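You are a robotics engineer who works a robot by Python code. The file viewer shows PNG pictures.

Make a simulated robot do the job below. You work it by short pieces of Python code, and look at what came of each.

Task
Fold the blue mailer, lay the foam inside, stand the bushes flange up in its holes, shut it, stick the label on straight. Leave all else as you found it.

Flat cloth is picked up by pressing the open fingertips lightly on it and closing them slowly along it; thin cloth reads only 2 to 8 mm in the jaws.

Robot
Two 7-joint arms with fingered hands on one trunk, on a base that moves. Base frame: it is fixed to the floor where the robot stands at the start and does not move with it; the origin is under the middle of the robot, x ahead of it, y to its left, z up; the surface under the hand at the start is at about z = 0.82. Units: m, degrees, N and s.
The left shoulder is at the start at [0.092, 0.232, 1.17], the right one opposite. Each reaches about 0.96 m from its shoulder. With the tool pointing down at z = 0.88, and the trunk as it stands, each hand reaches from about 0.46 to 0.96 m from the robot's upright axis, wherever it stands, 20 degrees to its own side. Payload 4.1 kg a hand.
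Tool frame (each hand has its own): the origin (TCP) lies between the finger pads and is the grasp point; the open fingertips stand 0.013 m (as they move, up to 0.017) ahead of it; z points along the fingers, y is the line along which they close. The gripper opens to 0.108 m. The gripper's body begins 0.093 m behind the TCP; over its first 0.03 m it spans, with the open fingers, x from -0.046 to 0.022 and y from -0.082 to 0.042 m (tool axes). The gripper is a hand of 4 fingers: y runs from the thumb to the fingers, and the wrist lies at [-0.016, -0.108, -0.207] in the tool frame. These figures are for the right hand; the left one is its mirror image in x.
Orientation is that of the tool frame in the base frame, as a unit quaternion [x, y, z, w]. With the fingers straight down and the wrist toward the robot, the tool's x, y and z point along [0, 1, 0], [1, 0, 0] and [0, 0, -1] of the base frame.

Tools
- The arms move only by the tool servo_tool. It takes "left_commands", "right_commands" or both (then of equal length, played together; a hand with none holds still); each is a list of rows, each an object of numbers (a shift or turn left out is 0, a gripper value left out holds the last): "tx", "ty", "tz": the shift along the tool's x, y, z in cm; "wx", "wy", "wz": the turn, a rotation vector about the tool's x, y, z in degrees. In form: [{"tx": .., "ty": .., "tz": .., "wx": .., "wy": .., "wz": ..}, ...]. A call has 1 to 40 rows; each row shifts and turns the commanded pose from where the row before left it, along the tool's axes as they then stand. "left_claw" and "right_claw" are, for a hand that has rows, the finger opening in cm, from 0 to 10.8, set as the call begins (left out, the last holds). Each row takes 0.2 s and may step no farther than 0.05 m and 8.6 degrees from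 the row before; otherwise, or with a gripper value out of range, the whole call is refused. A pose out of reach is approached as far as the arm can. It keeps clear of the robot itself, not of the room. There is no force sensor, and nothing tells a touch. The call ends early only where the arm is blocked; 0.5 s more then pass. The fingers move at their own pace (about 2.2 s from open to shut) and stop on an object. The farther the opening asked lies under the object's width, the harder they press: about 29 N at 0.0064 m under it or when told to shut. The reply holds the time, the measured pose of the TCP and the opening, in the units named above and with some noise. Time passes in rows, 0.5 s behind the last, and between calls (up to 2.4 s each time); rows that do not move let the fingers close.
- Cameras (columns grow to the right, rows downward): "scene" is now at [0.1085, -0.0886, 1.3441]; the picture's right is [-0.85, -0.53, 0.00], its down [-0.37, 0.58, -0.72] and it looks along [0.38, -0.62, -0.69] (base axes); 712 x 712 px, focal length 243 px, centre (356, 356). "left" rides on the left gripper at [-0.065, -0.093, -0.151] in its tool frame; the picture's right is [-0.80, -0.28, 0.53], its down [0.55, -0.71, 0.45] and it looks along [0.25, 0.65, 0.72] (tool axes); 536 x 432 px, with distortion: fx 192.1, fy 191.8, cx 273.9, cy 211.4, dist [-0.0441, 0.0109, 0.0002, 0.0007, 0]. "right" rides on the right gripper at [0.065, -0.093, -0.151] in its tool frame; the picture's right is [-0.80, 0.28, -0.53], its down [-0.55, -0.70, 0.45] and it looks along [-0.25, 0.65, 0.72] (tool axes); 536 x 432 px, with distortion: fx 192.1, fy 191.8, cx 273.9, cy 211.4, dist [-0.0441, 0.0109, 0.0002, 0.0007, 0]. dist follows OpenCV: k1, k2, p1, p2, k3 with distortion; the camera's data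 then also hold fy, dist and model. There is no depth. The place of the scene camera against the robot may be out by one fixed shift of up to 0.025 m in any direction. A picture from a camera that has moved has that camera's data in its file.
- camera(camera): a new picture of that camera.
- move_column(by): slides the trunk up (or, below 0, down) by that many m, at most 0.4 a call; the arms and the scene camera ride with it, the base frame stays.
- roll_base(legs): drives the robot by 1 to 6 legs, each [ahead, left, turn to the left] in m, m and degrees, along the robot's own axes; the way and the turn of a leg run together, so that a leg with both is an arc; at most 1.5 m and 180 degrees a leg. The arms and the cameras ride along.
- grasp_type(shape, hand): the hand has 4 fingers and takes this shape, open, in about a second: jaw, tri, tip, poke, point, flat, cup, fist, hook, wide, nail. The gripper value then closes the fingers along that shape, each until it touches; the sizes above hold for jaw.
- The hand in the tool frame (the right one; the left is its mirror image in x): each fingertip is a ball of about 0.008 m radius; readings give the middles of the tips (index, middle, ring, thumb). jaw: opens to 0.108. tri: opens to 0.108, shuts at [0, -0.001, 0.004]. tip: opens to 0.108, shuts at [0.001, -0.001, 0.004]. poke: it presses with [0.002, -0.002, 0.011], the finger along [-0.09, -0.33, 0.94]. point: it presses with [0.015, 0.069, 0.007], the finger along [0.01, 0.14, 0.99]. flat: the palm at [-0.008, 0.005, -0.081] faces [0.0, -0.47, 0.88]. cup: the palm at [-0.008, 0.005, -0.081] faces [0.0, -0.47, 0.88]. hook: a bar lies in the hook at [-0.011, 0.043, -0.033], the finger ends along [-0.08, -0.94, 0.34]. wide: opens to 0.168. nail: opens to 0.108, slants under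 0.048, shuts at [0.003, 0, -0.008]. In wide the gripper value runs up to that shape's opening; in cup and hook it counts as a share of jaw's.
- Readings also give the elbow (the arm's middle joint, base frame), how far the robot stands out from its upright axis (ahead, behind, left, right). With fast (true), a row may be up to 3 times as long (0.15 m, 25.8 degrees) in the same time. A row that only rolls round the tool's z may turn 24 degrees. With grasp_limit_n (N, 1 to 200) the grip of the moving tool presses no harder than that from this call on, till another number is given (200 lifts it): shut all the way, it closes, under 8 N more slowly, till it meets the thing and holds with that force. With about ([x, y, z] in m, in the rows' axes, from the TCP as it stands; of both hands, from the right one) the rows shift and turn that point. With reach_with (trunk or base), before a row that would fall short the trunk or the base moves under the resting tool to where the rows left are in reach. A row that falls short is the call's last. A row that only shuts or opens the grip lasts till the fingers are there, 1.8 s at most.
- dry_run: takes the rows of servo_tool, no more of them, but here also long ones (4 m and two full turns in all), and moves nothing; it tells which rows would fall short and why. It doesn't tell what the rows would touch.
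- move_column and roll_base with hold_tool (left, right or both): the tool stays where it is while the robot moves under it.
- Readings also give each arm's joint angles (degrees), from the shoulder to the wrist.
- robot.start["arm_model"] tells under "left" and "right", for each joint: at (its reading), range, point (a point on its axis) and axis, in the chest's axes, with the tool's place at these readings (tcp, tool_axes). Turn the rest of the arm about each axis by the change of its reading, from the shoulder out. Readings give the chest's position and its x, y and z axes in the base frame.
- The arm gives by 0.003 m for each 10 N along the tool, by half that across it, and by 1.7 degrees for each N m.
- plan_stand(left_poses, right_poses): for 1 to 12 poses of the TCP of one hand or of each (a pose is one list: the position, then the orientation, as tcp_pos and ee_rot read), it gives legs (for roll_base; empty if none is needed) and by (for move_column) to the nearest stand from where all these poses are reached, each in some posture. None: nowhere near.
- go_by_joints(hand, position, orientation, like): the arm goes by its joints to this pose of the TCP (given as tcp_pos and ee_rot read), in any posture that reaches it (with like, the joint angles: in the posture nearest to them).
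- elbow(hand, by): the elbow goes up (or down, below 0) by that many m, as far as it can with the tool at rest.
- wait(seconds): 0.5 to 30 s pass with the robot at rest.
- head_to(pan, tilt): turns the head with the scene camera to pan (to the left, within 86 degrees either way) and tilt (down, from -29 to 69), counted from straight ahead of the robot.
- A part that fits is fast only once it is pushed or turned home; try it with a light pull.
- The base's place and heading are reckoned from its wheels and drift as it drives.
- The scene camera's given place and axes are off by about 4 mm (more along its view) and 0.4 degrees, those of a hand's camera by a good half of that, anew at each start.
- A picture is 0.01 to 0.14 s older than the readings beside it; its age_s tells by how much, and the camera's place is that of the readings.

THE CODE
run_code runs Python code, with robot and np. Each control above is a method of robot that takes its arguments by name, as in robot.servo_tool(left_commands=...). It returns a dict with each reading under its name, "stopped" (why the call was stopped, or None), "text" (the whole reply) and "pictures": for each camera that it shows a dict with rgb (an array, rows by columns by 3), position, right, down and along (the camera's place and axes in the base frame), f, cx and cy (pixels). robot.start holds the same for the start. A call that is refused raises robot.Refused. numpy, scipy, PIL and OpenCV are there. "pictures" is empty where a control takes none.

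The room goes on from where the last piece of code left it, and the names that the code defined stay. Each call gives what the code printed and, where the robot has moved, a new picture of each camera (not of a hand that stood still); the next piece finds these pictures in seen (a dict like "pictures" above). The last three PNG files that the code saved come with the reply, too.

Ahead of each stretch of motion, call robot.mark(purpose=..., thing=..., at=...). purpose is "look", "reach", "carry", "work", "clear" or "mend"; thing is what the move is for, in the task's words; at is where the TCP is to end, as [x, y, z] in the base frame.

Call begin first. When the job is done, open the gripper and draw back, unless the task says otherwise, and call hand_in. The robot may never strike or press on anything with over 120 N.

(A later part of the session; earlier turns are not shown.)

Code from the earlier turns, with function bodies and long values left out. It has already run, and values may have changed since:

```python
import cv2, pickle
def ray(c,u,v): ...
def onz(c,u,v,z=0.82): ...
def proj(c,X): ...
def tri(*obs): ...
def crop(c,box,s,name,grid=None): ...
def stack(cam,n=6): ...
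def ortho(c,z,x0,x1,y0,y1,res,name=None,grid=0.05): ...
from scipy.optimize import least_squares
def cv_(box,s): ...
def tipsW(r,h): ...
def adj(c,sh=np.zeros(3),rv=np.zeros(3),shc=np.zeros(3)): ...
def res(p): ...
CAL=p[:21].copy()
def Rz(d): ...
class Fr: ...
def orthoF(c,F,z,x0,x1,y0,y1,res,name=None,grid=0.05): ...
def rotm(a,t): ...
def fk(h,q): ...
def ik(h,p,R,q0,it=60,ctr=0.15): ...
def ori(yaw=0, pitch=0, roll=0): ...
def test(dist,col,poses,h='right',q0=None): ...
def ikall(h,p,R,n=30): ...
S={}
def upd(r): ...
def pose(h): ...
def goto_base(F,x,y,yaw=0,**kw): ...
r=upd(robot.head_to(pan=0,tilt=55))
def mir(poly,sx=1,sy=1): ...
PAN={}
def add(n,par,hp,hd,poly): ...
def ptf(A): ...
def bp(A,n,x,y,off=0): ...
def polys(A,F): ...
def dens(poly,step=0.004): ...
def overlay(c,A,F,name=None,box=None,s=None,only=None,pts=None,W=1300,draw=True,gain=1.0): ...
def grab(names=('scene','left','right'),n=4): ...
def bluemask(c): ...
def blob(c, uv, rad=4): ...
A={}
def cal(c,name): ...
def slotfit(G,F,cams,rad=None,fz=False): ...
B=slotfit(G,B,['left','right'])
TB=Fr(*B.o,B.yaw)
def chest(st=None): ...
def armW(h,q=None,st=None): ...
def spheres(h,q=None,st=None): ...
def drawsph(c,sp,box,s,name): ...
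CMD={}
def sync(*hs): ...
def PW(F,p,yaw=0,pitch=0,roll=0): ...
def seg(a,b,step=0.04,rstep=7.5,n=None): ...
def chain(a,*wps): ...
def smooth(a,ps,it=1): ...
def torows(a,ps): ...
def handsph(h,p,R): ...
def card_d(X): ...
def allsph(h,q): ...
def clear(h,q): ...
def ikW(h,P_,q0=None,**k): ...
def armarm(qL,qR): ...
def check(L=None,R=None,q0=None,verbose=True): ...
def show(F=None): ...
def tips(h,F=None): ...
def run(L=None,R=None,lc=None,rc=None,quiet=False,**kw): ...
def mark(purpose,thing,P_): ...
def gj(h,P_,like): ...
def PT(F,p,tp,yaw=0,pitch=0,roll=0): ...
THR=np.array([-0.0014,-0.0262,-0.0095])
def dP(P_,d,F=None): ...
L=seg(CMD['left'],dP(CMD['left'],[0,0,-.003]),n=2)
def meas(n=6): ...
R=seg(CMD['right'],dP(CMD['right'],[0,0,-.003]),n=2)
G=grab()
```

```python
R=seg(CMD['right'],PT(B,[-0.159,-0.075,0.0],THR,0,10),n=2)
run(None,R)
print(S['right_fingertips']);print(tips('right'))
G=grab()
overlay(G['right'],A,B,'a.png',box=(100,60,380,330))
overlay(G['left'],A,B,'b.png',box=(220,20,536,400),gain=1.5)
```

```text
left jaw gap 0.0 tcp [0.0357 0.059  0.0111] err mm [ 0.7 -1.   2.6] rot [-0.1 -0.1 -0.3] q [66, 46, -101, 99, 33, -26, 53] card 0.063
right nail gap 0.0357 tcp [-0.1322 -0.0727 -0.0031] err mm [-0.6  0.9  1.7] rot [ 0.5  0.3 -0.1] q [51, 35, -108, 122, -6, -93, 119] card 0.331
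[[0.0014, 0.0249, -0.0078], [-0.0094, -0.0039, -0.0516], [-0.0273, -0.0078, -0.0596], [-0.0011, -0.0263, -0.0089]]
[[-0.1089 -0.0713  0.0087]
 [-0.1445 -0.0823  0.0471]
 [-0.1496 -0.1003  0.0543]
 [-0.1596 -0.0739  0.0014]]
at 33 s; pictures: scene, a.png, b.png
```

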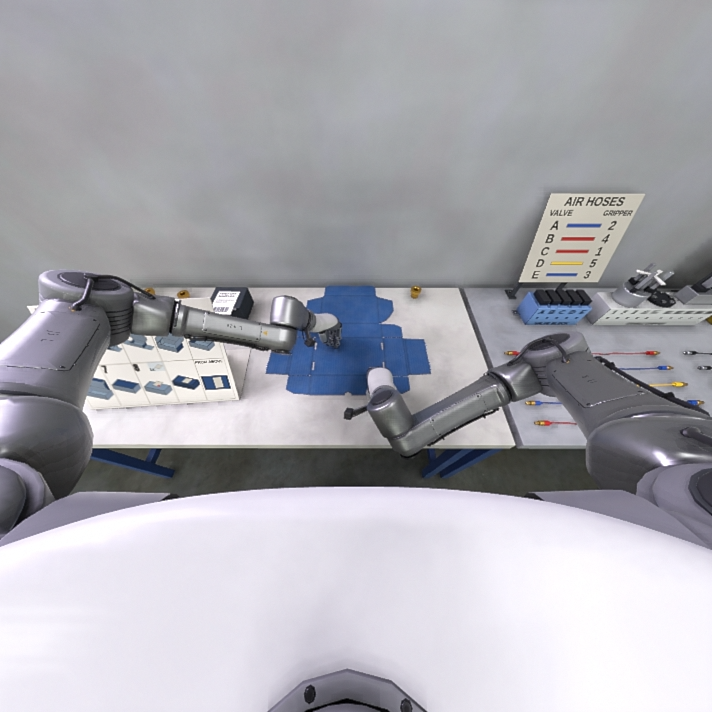

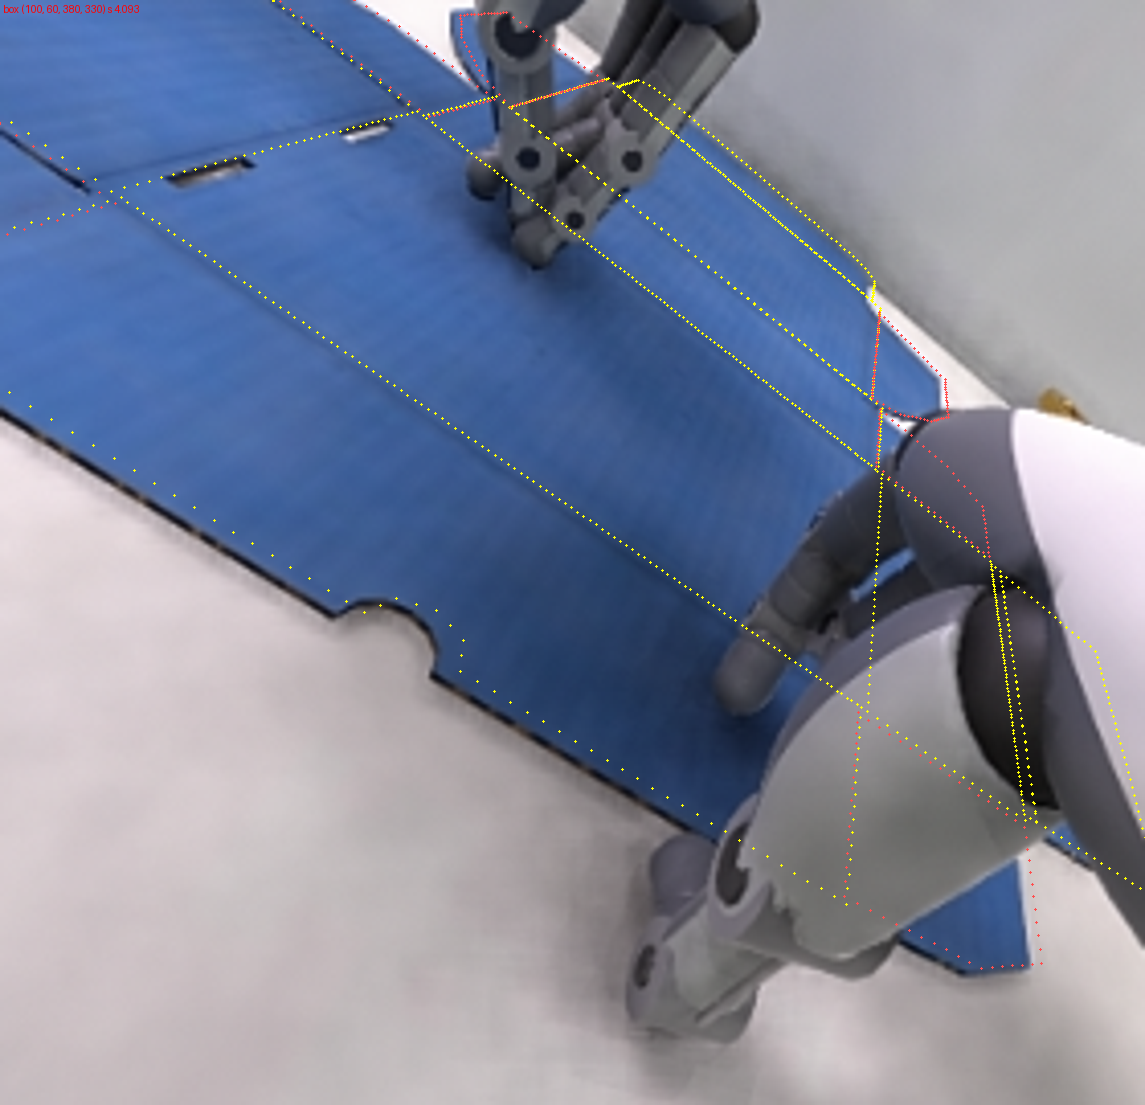

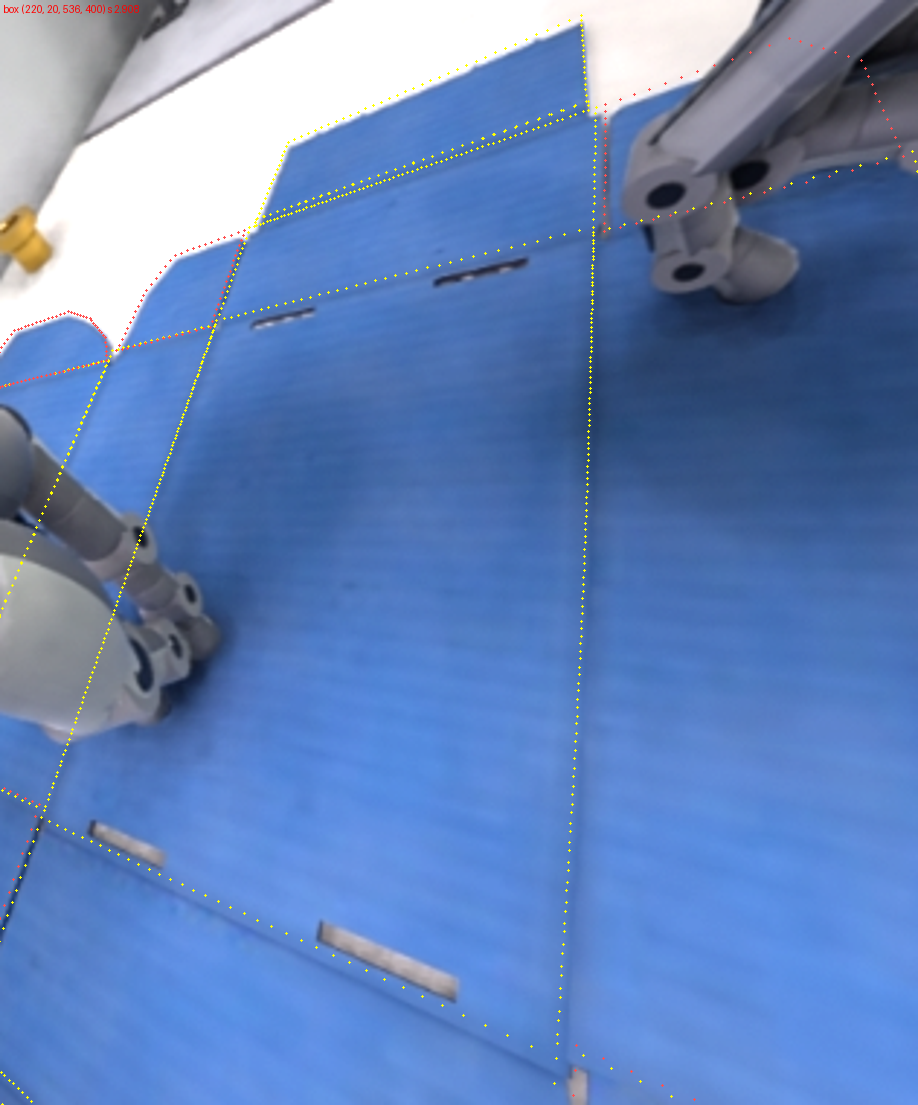

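```python
R=seg(CMD['right'],PT(B,[-0.139,-0.075,0.0003],THR,0,10),step=0.004)
mark('work','blue mailer front wall',R[-1])
run(None,R)
print(S['right_fingertips']);print(tips('right'))
G=grab()
overlay(G['right'],A,B,'a.png',box=(100,60,380,330))
overlay(G['left'],A,B,'b.png',box=(220,20,536,400),gain=1.5)
```

```text
left jaw gap 0.0 tcp [0.0353 0.059  0.011 ] err mm [ 0.3 -1.   2.5] rot [ 0.   0.  -0.3] q [66, 46, -101, 99, 33, -26, 53] card 0.063
right nail gap 0.0371 tcp [-0.1137 -0.0733 -0.0002] err mm [-2.1  0.3  4.3] rot [ 0.8  0.1 -0.1] q [52, 35, -106, 120, -4, -90, 118] card 0.323
[[0.0014, 0.0249, -0.0078], [-0.0094, -0.0039, -0.0516], [-0.0273, -0.0078, -0.0596], [-0.0006, -0.0275, -0.009]]
[[-0.0904 -0.0719  0.0115]
 [-0.1258 -0.0828  0.0501]
 [-0.1309 -0.1008  0.0573]
 [-0.1423 -0.074   0.0043]]
at 40 s; pictures: scene, right, a.png, b.png
```

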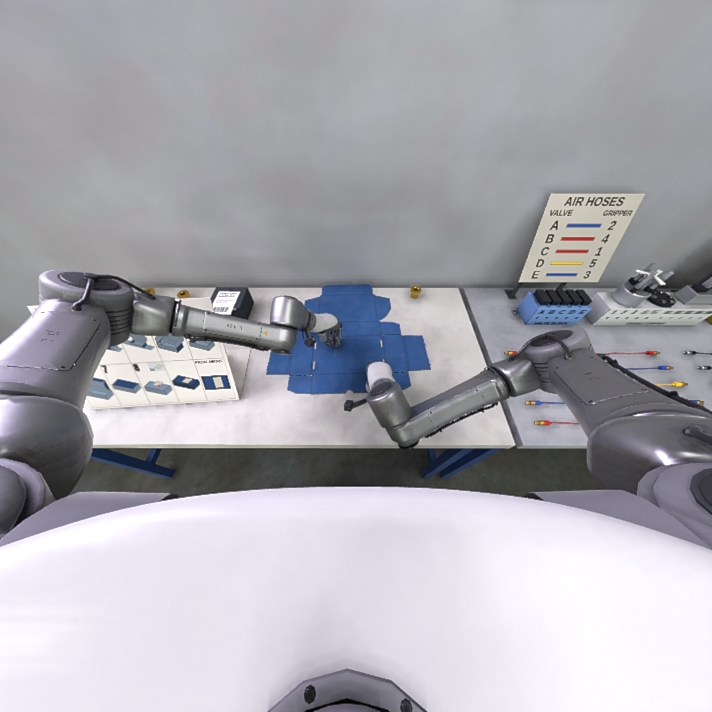

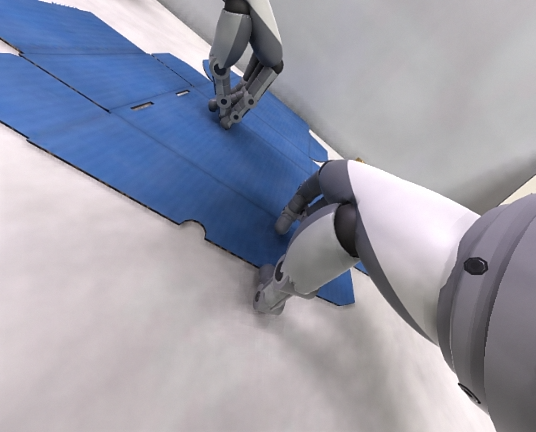

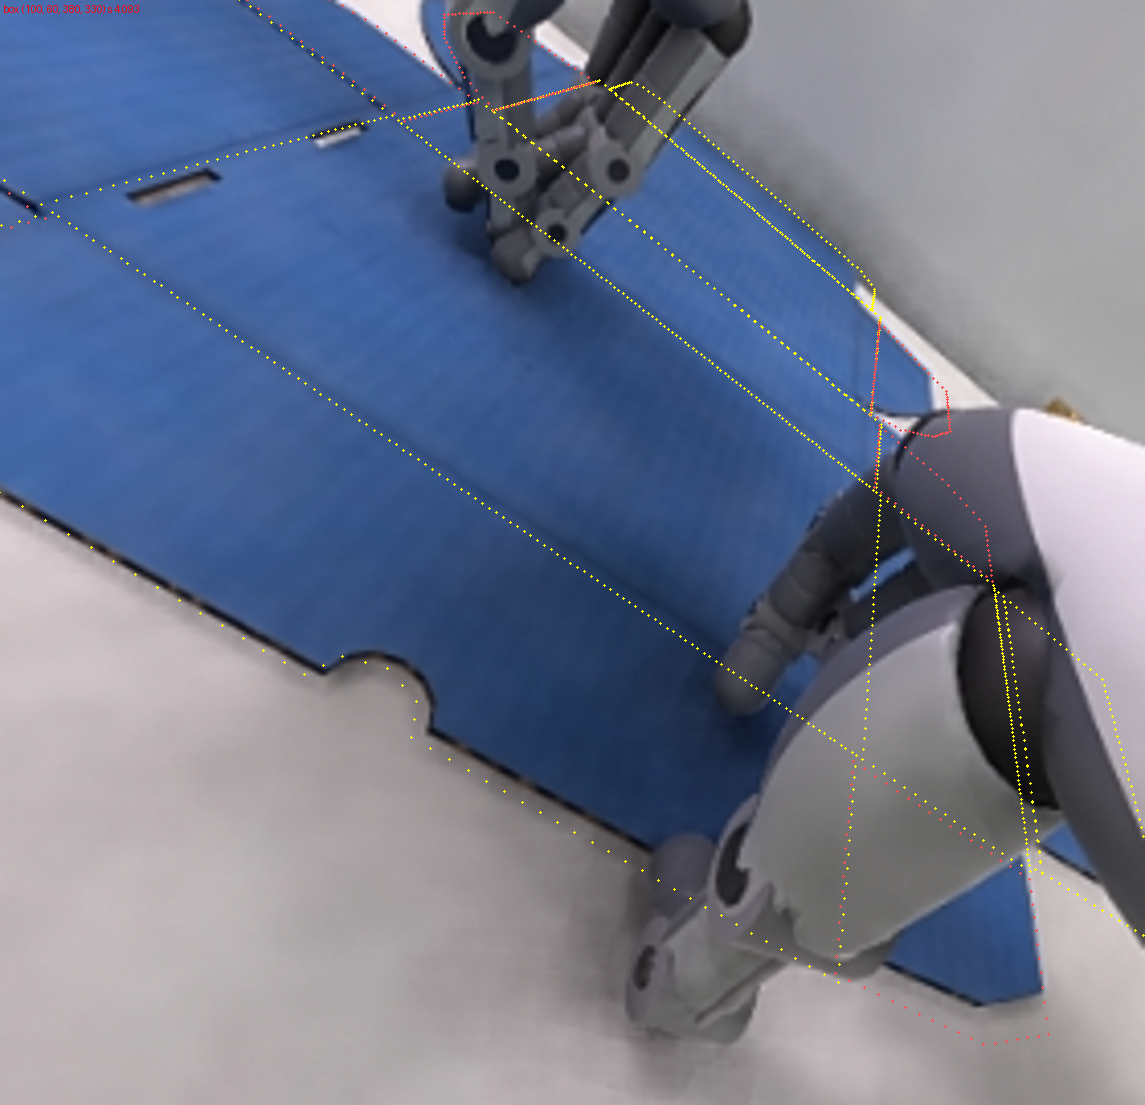

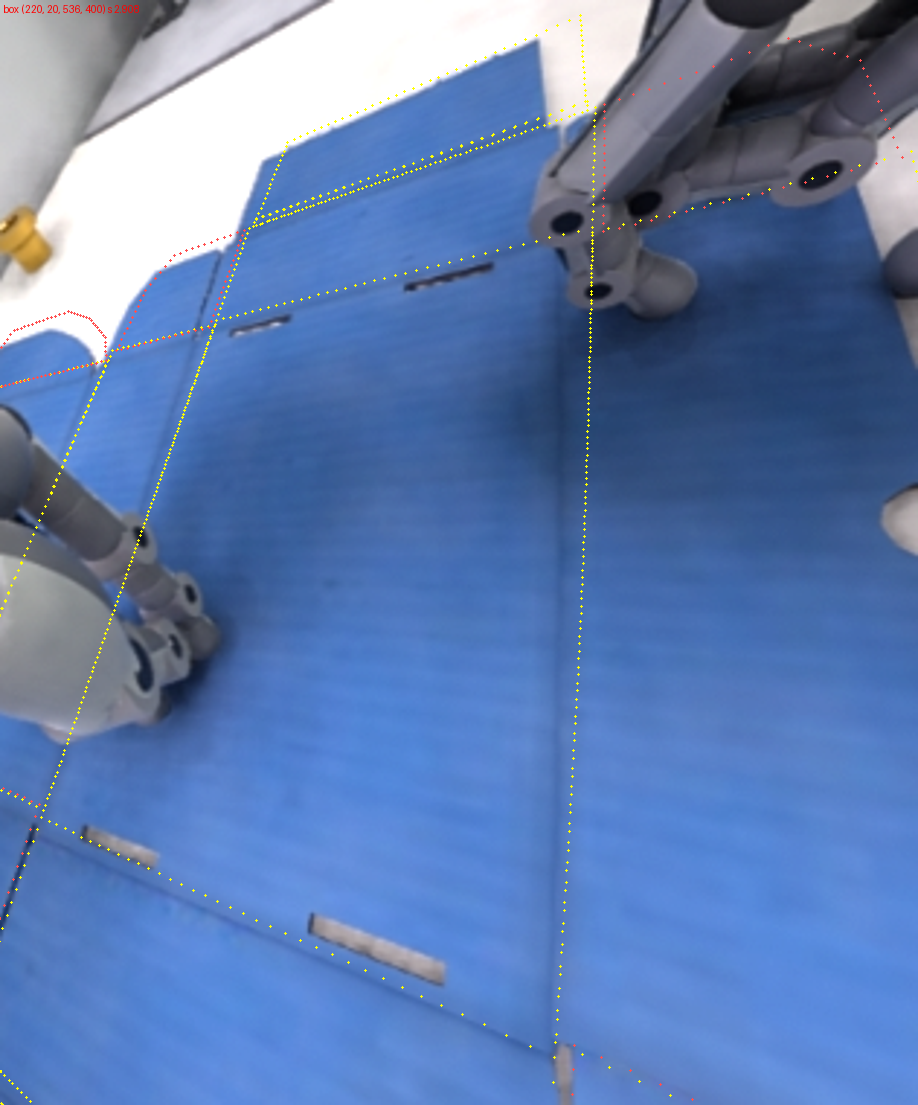

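```python
from scipy.ndimage import map_coordinates
TH=0.003
for n,p in PAN.items():
    p['poly'][:,2]=TH/2
    if p['hp'] is not None:p['hp'][2]=TH/2
def sil_obs(c,A,F,w,top=0.0015,step=0.005,only=None):
    T=ptf(A);Hh,Ww=c['rgb'].shape[:2];K_=3;m=np.zeros((Hh*K_,Ww*K_),np.uint8);loc={}
    for n,p in PAN.items():
        q=dens(p['poly'],step);R,t=T[n];nz=F.R@R[:,2];sg=np.sign(nz@(c['position']-F.w(R@q.mean(0)+t)));q=q+[0,0,sg*top];X=F.w(q@R.T+t)
        ok=(X-c['position'])@c['along']>0.04
        dd=(X-c['position']);ok&=(dd@c['along'])/np.linalg.norm(dd,axis=1)>0.42
        if ok.sum()<3: continue
        uv=proj(c,X[ok]);cv2.fillPoly(m,[np.round((uv+.5)*K_-.5).astype(np.int32)],1)
        X2=F.w((q+(np.roll(q,-1,0)-q)*0.2)@R.T+t);tg=proj(c,X2[ok])-uv;loc[n]=(q[ok],uv,tg/(np.linalg.norm(tg,axis=1)[:,None]+1e-9))
    x=c['rgb'].astype(np.float32);bl=x[...,2]-x[...,0];lum=x.mean(2);o=[]
    def mk(uv):
        u=np.clip(np.round((uv[:,0]+.5)*K_-.5).astype(int),0,Ww*K_-1);v=np.clip(np.round((uv[:,1]+.5)*K_-.5).astype(int),0,Hh*K_-1);return m[v,u]
    ts=np.arange(-w-2,w+2.01,0.5)
    for n,(q,uv,tg) in loc.items():
        if only and n not in only: continue
        nr=np.stack([tg[:,1],-tg[:,0]],1);a=mk(uv+1.2*nr);b=mk(uv-1.2*nr);nr[a==1]*=-1
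        ok=(a!=b)&(mk(uv+3.5*nr)==0)&(mk(uv-3*nr)==1)&(uv[:,0]>w+3)&(uv[:,0]<Ww-w-4)&(uv[:,1]>w+3)&(uv[:,1]<Hh-w-4)
        for i in np.where(ok)[0]:
            pp=uv[i]+ts[:,None]*nr[i];pr=map_coordinates(bl,[pp[:,1],pp[:,0]],order=1);lu=map_coordinates(lum,[pp[:,1],pp[:,0]],order=1)
            rel=pr/(lu+8)
            g=pr[:-2]-pr[2:];g[:3]=0;g[-3:]=0;j=np.argmax(g)
            if g[j]<6 or rel[max(0,j-3)]<0.38 or rel[min(len(rel)-1,j+5)]>0.2: continue
            js=np.arange(max(0,j-3),min(len(g),j+4));wt=np.clip(g[js],0,None);t0=(ts[js+1]*wt).sum()/wt.sum()
            o.append((n,q[i],uv[i]+t0*nr[i],nr[i]))
    return o
def fit(G,A,F,free,cams=None,ws=(8,5,3,2),only=None,verbose=True):
    A=dict(A);cams=cams or list(G)
    def mkp(v):
        d=dict(zip(free,v));FF=Fr(F0.o[0]+d.get('x',0)/1000,F0.o[1]+d.get('y',0)/1000,F0.o[2]+d.get('z',0)/1000,F0.yaw+d.get('yaw',0))
        AA=dict(A0);AA.update({k:A0.get(k,0)+x for k,x in d.items() if k not in('x','y','z','yaw')});return AA,FF
    for w in ws:
        A0,F0=A,F;ob={k:sil_obs(G[k],A,F,w if k!='scene' else max(2,w*0.6),only=only) for k in cams}
        ob={k:(np.array([x[0] for x in o]),*[np.array([x[i] for x in o]) for i in(1,2,3)]) for k,o in ob.items() if len(o)}
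        def rs(v,parts=False):
            AA,FF=mkp(v);T=ptf(AA);out={}
            for k,(ns,q,uv,nr) in ob.items():
                X=np.zeros_like(q)
                for n in set(ns): i=ns==n;X[i]=q[i]@T[n][0].T+T[n][1]
                out[k]=((proj(G[k],FF.w(X))-uv)*nr).sum(1)
            return out if parts else np.concatenate(list(out.values())+[np.array(v)*0.03])
        s=least_squares(rs,np.zeros(len(free)),loss='cauchy',f_scale=max(0.6,w/3));A,F=mkp(s.x)
    if verbose:
        print({k:(len(e),round(float(np.median(np.abs(e))),2)) for k,e in rs(s.x,True).items()},'pose',TB.l(F.o),round(F.yaw-TB.yaw,2),'z',round(F.o[2],4),{k:round(float(v),1) for k,v in A.items()})
    return A,F
Bg=Fr(*B.w([0.005,-0.001,-0.003]),B.yaw+2.5)
for cams in (['scene'],['left'],['right']): fit(G,A,Bg,['x','y','yaw','z'],cams)
_,B2=fit(G,A,Bg,['x','y','yaw','z'])
overlay(G['right'],A,B2,'a.png');overlay(G['left'],A,B2,'b.png',gain=1.4);overlay(G['scene'],A,B2,'c.png')
```

```text
{'scene': (317, 0.15)} pose [ 0.0089  0.0003 -0.0028] 1.93 z 0.8232 {}
{'left': (184, 0.33)} pose [ 0.0047  0.0029 -0.0032] 2.19 z 0.8228 {}
{'right': (224, 0.14)} pose [ 0.0043  0.0035 -0.0027] 2.25 z 0.8233 {}
{'scene': (311, 0.78), 'left': (186, 0.41), 'right': (227, 0.35)} pose [ 0.0047  0.0027 -0.0029] 2.23 z 0.8231 {}
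at 40 s; pictures: a.png, b.png, c.png
```

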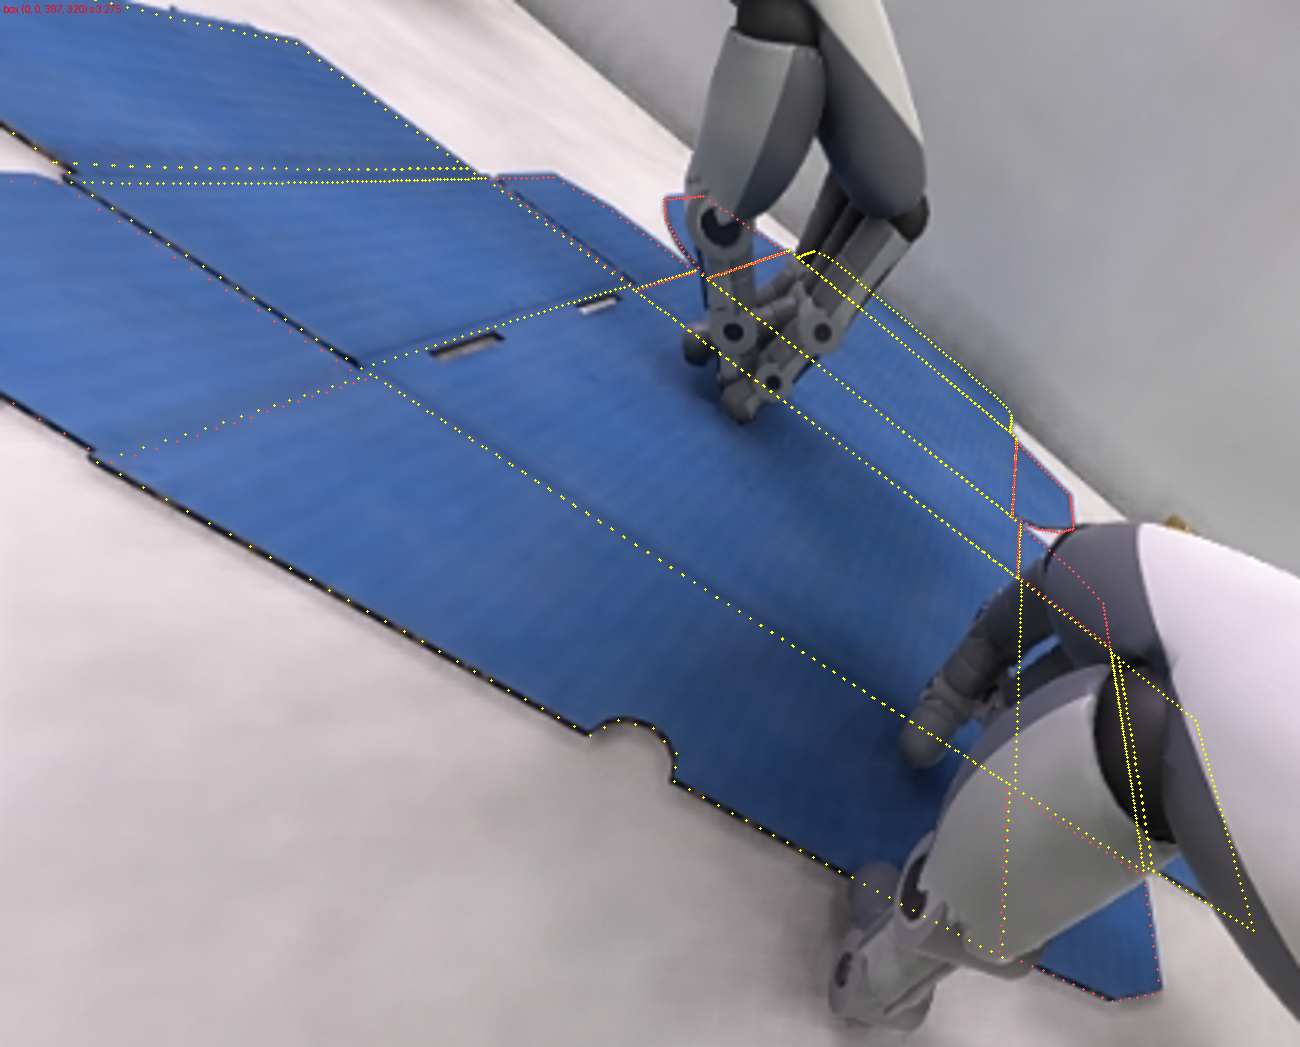

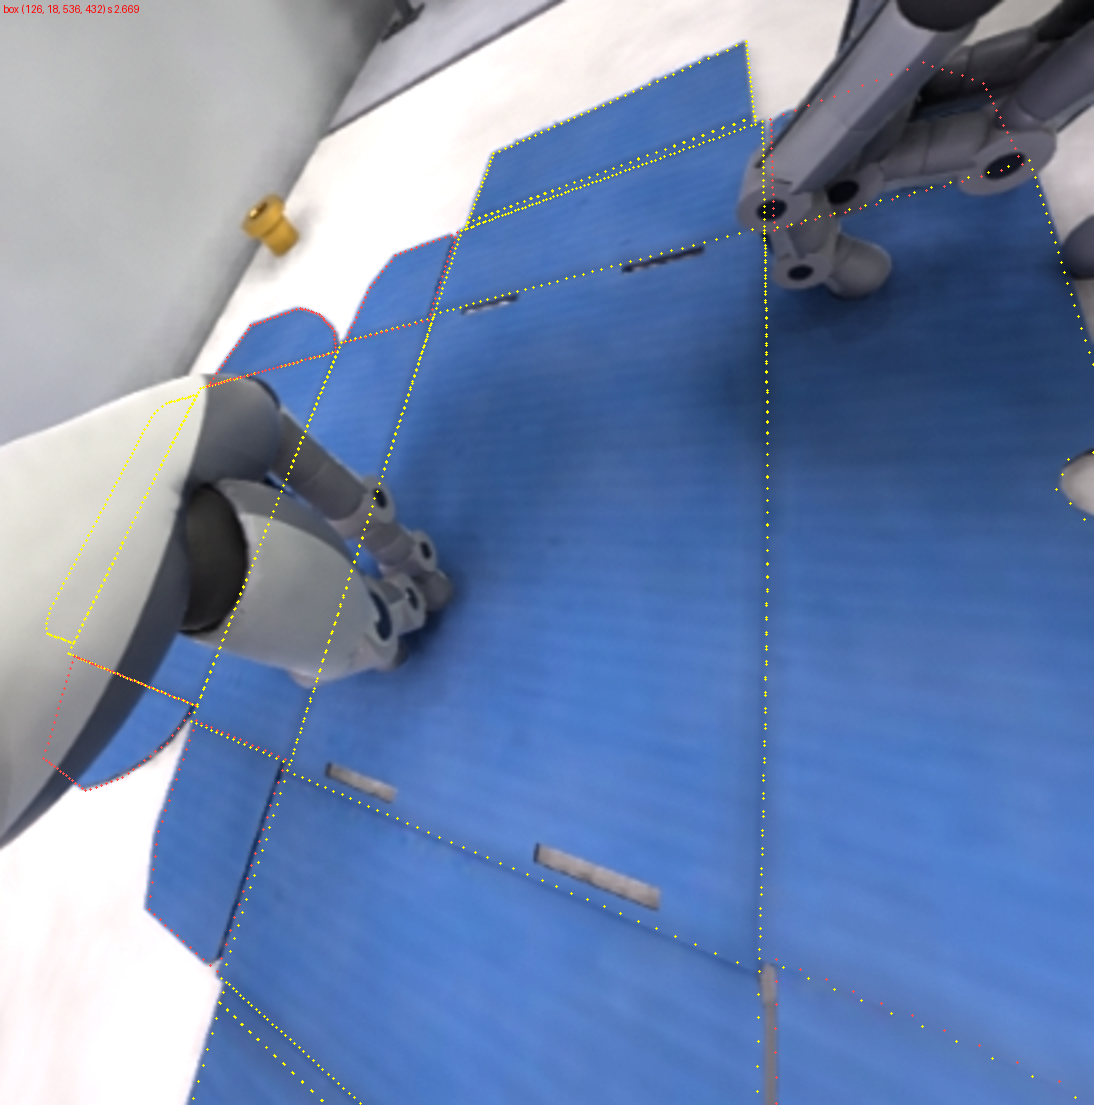

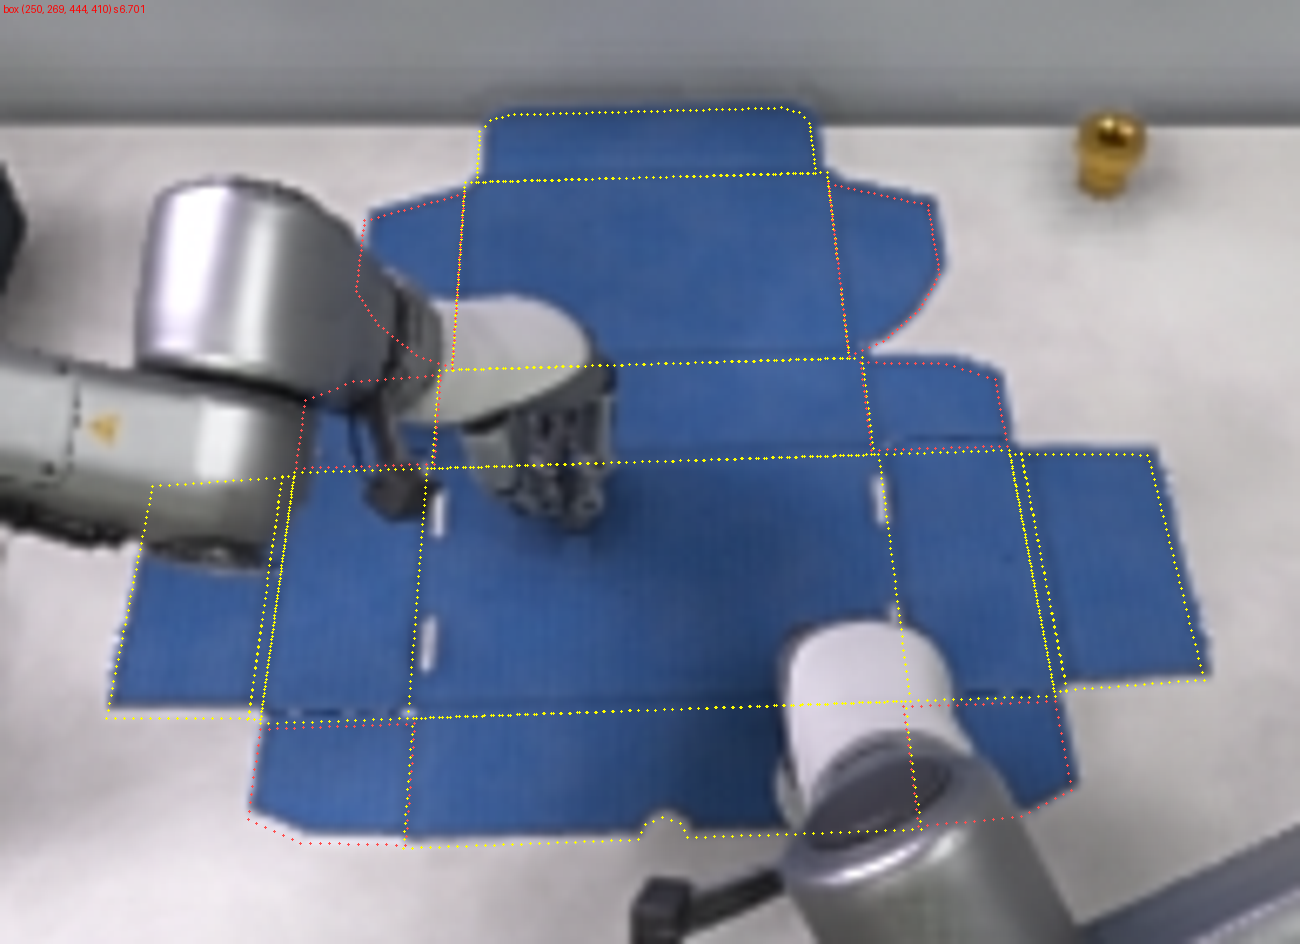

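```python
CAL[:3]+=np.array([-0.0044,0.0029,0])
TB=Fr(*TB.o[:2],0.823,TB.yaw);B=Fr(*B2.o[:2],0.823,B2.yaw)
up=dP(CMD['right'],[0.01,0,0.022])
over=PW(B,[0.0,-0.075,0.015],40,2);dn=PW(B,[0.0,-0.075,-0.002],40,2)
R=smooth(CMD['right'],chain(CMD['right'],up,(over,0.03),(dP(dn,[0,0,0.005]),0.01)))+[dn]
L=[dP(CMD['left'],[0,0,0.0008])]
check(L,R)
mark('reach','blue mailer',R[-1])
run(L,R)
print(tips('right'),tips('left'))
```

```text
left n 1 err 0.000 margin 45 card 0.064 wall 0.263 table 0.062 q [  65.   45. -100.   99.   34.  -26.   52.]
right n 10 err 0.000 margin 24 card 0.321 wall 0.289 table 0.049 q [  62.   43. -101.  101.   16.  -33.   73.]
arm-arm 0.023 at 7
STOPPED stopped in row 6 (right hand): the arm was blocked; the commanded pose is now the measured one
time: 42.5
left_tcp_pos: [0.4924, -0.5572, 0.8356]
left_ee_rot: [0.976, 0.219, -0.004, 0.0]
left_finger_gap: 0.0
left_shape: jaw
left_fingertips: [[-0.012, 0.0075, 0.0051], [0.0108, -0.0073, -0.001], [0.0268, 0.0046, -0.0002], [-0.0039, 0.0078, -0.0014]]
left_joint angles: [65.7, 45.4, -100.8, 98.9, 33.3, -25.5, 53.1]
left_elbow: [0.3692, -0.163, 1.2097]
right_tcp_pos: [0.3661, -0.6557, 0.8333]
right_ee_rot: [0.669, 0.743, 0.017, 0.013]
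right_finger_gap: 0.0517
right_shape: nail
right_fingertips: [[-0.0004, 0.0294, -0.0082], [-0.0094, -0.0039, -0.0516], [-0.0273, -0.0078, -0.0596], [0.0021, -0
left jaw gap 0.0 tcp [0.0358 0.0541 0.0126] err mm [ 3.3 -2.   0.3] rot [ 0.1 -0.4 -0.1] q [66, 45, -101, 99, 33, -26, 53] card 0.060
right nail gap 0.0517 tcp [-0.0661 -0.0695  0.0103] err mm [-66.1   5.5  12.3] rot [-0.5 -0.6 21.4] q [63, 42, -108, 116, 5, -61, 104] card 0.349
[[-0.0384 -0.0607  0.0197]
 [-0.0688 -0.0805  0.0617]
 [-0.0671 -0.0989  0.0694]
 [-0.0801 -0.072   0.0225]] [[0.0309 0.0408 0.0076]
 [0.0399 0.0664 0.0135]
 [0.0598 0.0669 0.0126]
 [0.0375 0.0455 0.014 ]]
at 43 s; pictures: scene, right
```

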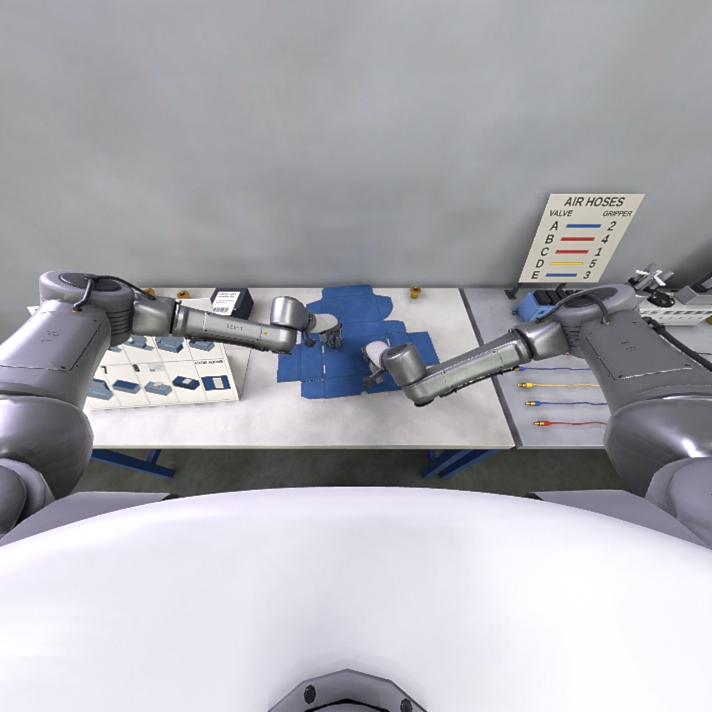

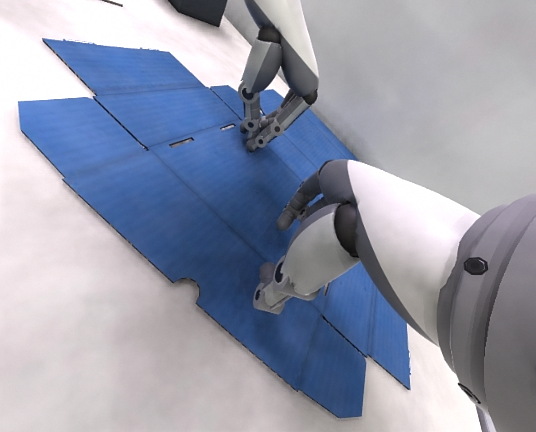

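```python
print(r['text'] if False else '',{k:S[k] for k in S if 'right' in k or k in('stopped','time','chest position')})
for p_ in R: print(B.l(p_[0]))
G=grab()
Bg=Fr(*B.w([-0.015,-0.025,0]),B.yaw+5)
_,B2=fit(G,A,Bg,['x','y','yaw'],['scene'],ws=(12,8,5,3))
_,B2=fit(G,A,B2,['x','y','yaw'])
overlay(G['right'],A,B2,'a.png');overlay(G['left'],A,B2,'b.png',gain=1.4,pts=tipsW(S,'right'));overlay(G['scene'],A,B2,'c.png')
```

```text
{'stopped': 'stopped in row 6 (right hand): the arm was blocked; the commanded pose is now the measured one', 'time': 42.5, 'right_tcp_pos': [0.3661, -0.6557, 0.8333], 'right_ee_rot': [0.669, 0.743, 0.017, 0.013], 'right_finger_gap': 0.0517, 'right_shape': 'nail', 'right_fingertips': [[-0.0004, 0.0294, -0.0082], [-0.0094, -0.0039, -0.0516], [-0.0273, -0.0078, -0.0596], [0.0021, -0.0135, -0.0128]], 'right_joint angles': [62.7, 42.2, -108.0, 115.7, 4.6, -60.7, 103.6], 'right_elbow': [0.1523, -0.978, 1.1843], 'chest position': [-0.123, -0.4739, 1.2963], "right joints allow a turn about the tool's z of": [90.0, -350.0], 'stopped in row 6 (right hand)': 'the arm was blocked; the commanded pose is now the measured one'}
[-0.1071 -0.0719  0.0148]
[-0.091  -0.0723  0.0196]
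[-0.0728 -0.0728  0.0187]
[-0.0546 -0.0734  0.0177]
[-0.0364 -0.0739  0.0168]
[-0.0182 -0.0745  0.0159]
[-0.0045 -0.0749  0.0137]
[-0.    -0.075  0.009]
[-0.    -0.075  0.003]
[-0.    -0.075 -0.002]
{'scene': (318, 0.13)} pose [ 0.0018 -0.0272  0.    ] 7.35 z 0.823 {}
{'scene': (318, 0.33), 'left': (184, 0.45), 'right': (258, 0.45)} pose [ 0.0011 -0.0283  0.    ] 7.45 z 0.823 {}
at 50 s; pictures: a.png, b.png, c.png
```

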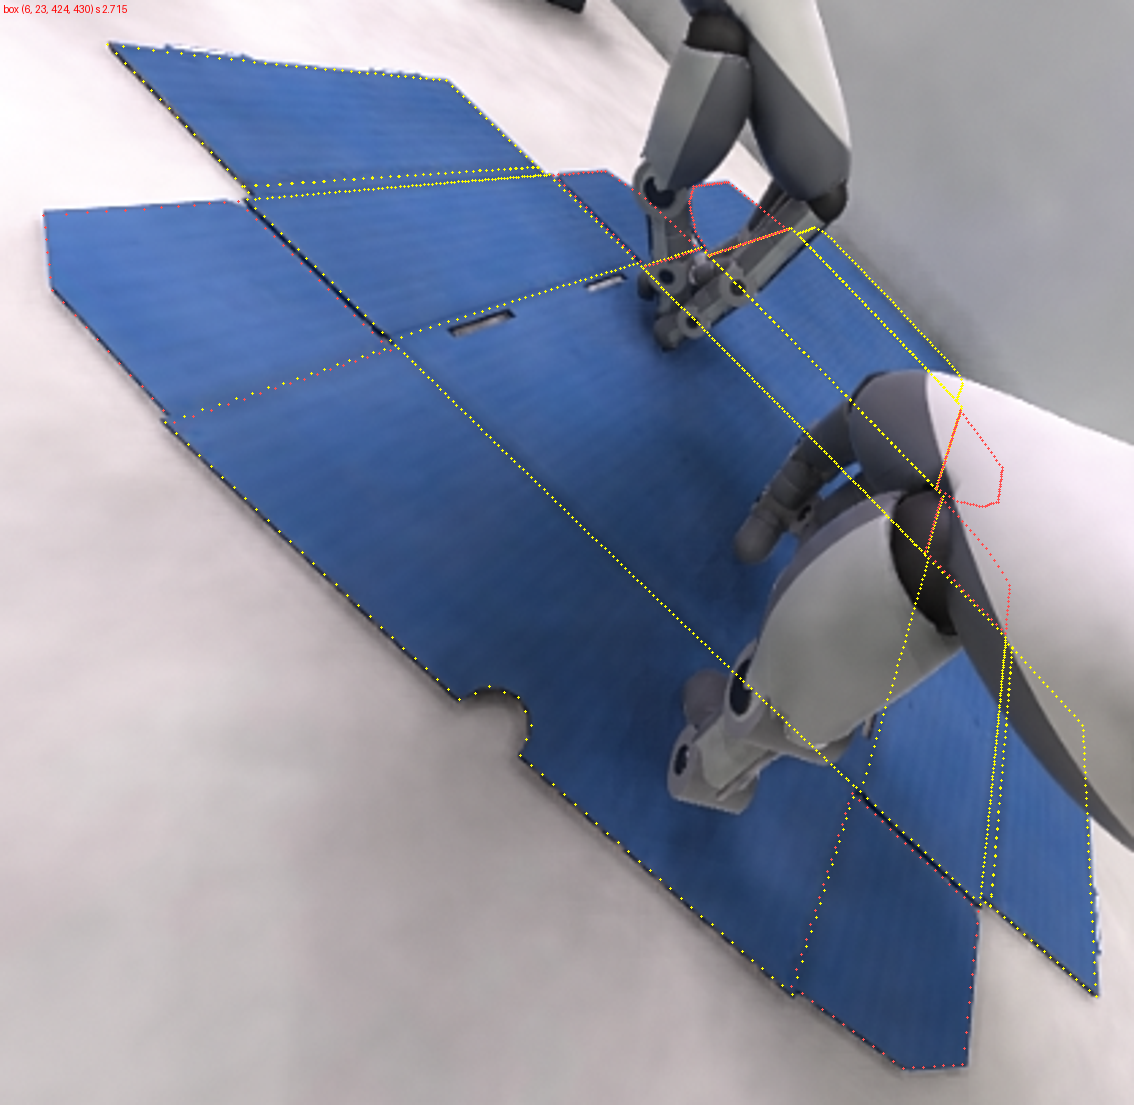

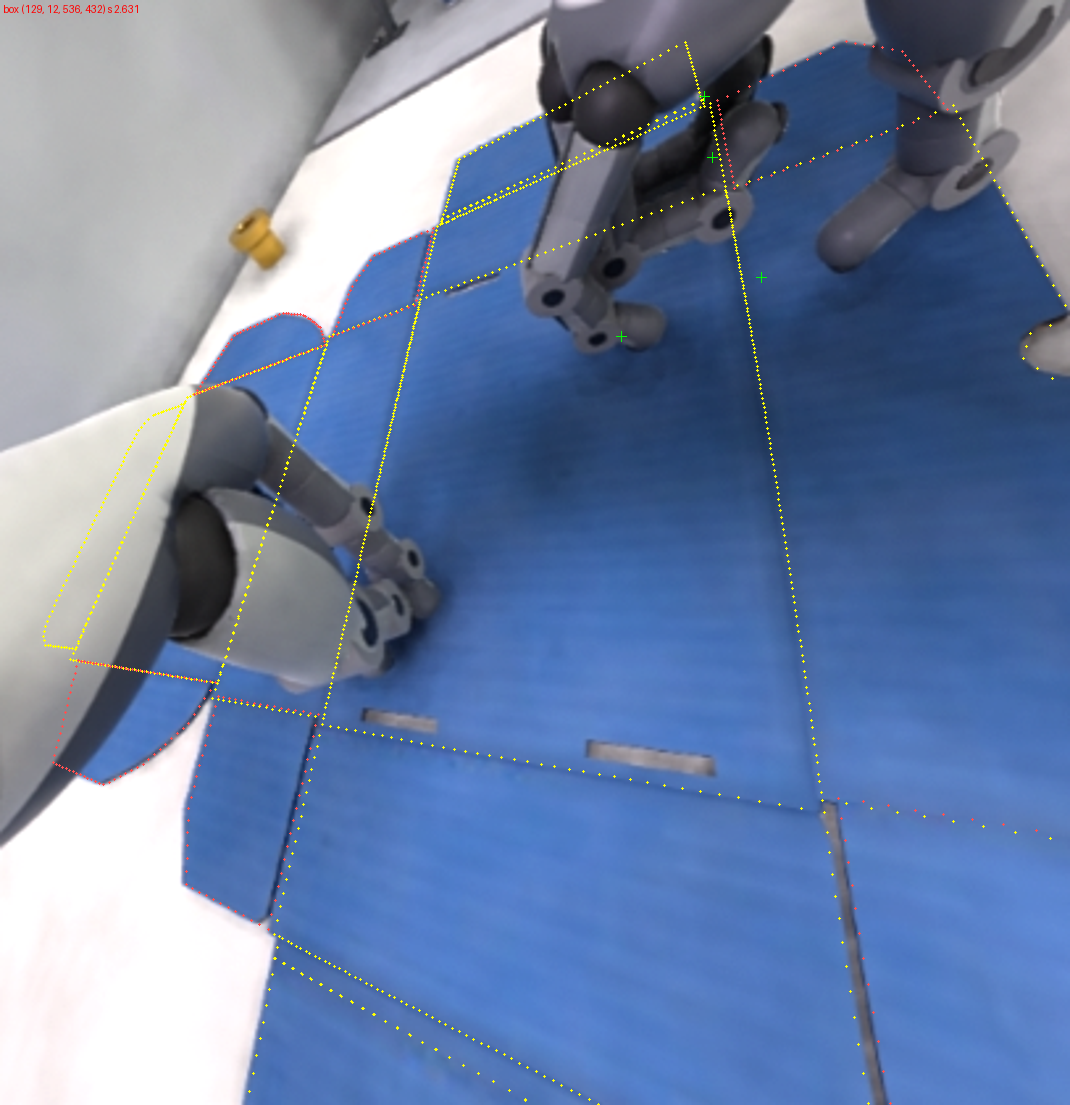

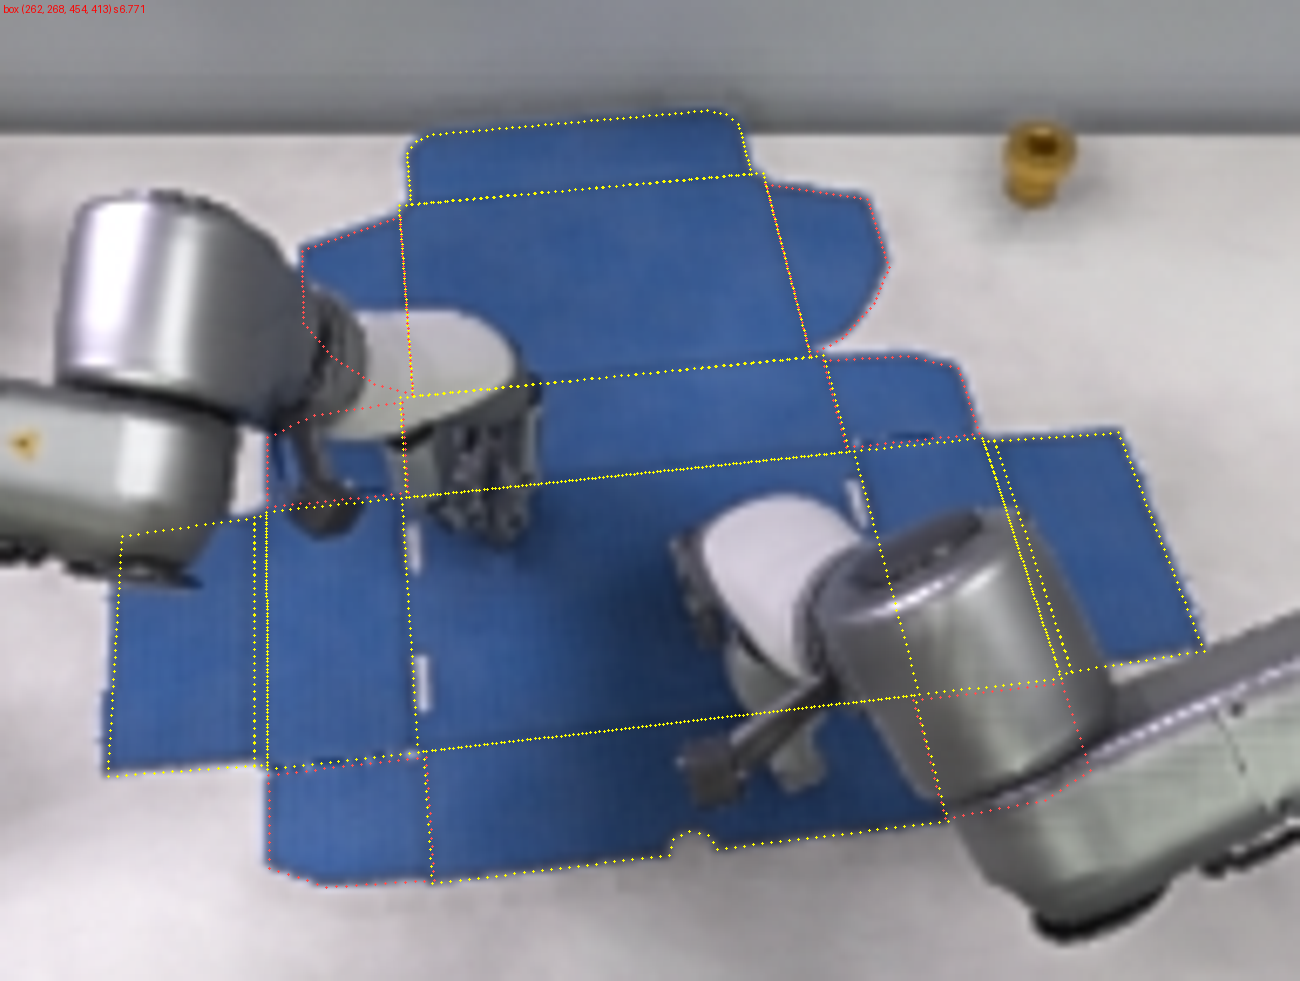

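```python
B=B2;sync()
print(B.l(CMD['left'][0]),B.l(CMD['right'][0]))
over=PW(B,[0.01,-0.06,0.008],30,2);dn=PW(B,[0.01,-0.06,-0.0015],30,2)
R=chain(CMD['right'],(over,0.03),(dn,0.004))
lp=B.l(CMD['left'][0]);L=[(B.w([lp[0],lp[1],0.0118]),CMD['left'][1])]
check(L,R)
mark('reach','blue mailer',R[-1])
run(L,R)
print(tips('right'),tips('left'))
```

```text
[0.0483 0.0809 0.0126] [-0.0645 -0.0329  0.0103]
left n 1 err 0.000 margin 45 card 0.061 wall 0.256 table 0.062 q [  66.   45. -100.   99.   34.  -26.   52.]
right n 6 err 0.000 margin 32 card 0.361 wall 0.275 table 0.048 q [  63.   44. -104.  101.   12.  -34.   81.]
arm-arm 0.038 at 2
left jaw gap 0.0 tcp [0.0451 0.0818 0.0144] err mm [-3.1  0.9  2.6] rot [-0.3  0.4 -0.1] q [65, 46, -100, 99, 32, -26, 53] card 0.063
right nail gap 0.0465 tcp [ 0.0057 -0.0593  0.0018] err mm [-4.3  0.7  3.3] rot [-0.4 -0.  -1. ] q [68, 44, -110, 101, 8, -32, 90] card 0.374
[[ 0.0308 -0.0447  0.0112]
 [ 0.0053 -0.0704  0.0532]
 [ 0.0109 -0.0879  0.0611]
 [-0.0203 -0.078   0.01  ]] [[0.0405 0.068  0.0089]
 [0.0496 0.0929 0.0155]
 [0.0701 0.0924 0.0146]
 [0.045  0.0751 0.0166]]
at 53 s; pictures: scene, right
```

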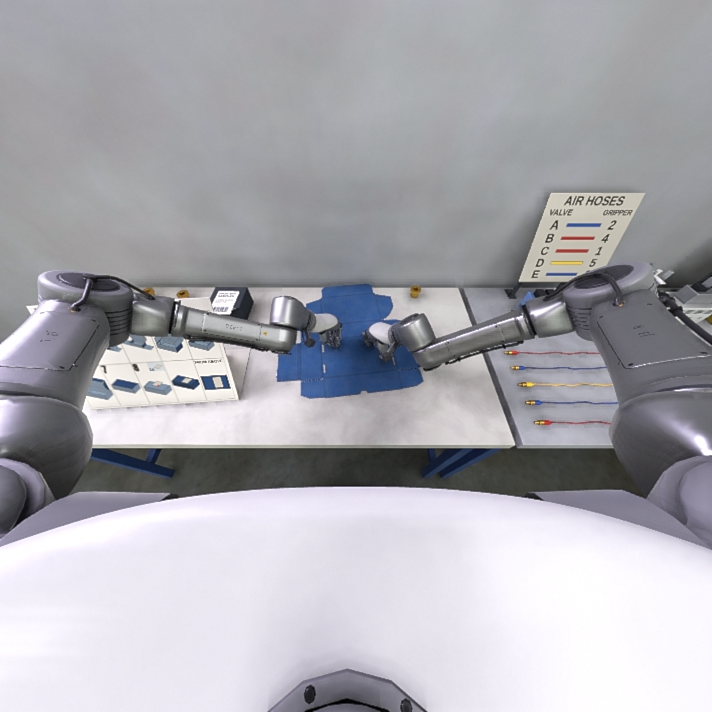

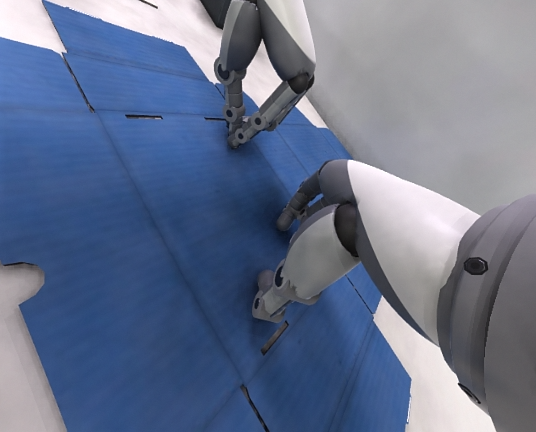

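```python
print({k:S[k] for k in S if k in('right_fingertips','left_fingertips','chest position','robot x, y, heading','chest axes')})
d=robot.dry_run(right_commands=[{'tz':-0.1}]);print(d['text'])
G=grab()
_,B2=fit(G,A,B,['x','y','yaw'])
for k in G: fit(G,A,B,['x','y','yaw','z'],[k])
overlay(G['right'],A,B2,'a.png',box=(180,150,380,360),pts=tipsW(S,'right'),gain=1.4);overlay(G['left'],A,B2,'b.png',box=(240,60,480,300),gain=1.6,pts=tipsW(S,'right'))
```

```text
{'left_fingertips': [[-0.0113, 0.0091, 0.0055], [0.0098, -0.0069, -0.0011], [0.0268, 0.0046, -0.0002], [-0.0037, 0.0055, -0.0022]], 'right_fingertips': [[-0.0004, 0.0294, -0.0082], [-0.0094, -0.0039, -0.0516], [-0.0273, -0.0078, -0.0596], [-0.0027, -0.0315, -0.0095]], 'robot x, y, heading': [-0.1336, -0.4749, -14.7], 'chest position': [-0.128, -0.4729, 1.2939], 'chest axes': [[0.9672, -0.254, -0.0039], [0.254, 0.9672, 0.0], [0.0038, -0.001, 1.0]]}
every row is in reach
right fingertips at the last pose, as now bent (base frame): [[0.459, -0.678, 0.835], [0.43, -0.702, 0.876], [0.433, -0.719, 0.885], [0.403, -0.705, 0.833]]
{'scene': (279, 0.18), 'left': (194, 0.56), 'right': (162, 0.68)} pose [ 0.0013 -0.0274  0.    ] 7.35 z 0.823 {}
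{'scene': (278, 0.1)} pose [ 0.0017 -0.0268 -0.0003] 7.25 z 0.8227 {}
{'left': (199, 0.42)} pose [ 0.0006 -0.0286 -0.0003] 7.58 z 0.8227 {}
{'right': (181, 0.42)} pose [ 0.0023 -0.0313  0.0026] 7.34 z 0.8256 {}
at 53 s; pictures: scene, a.png, b.png
```

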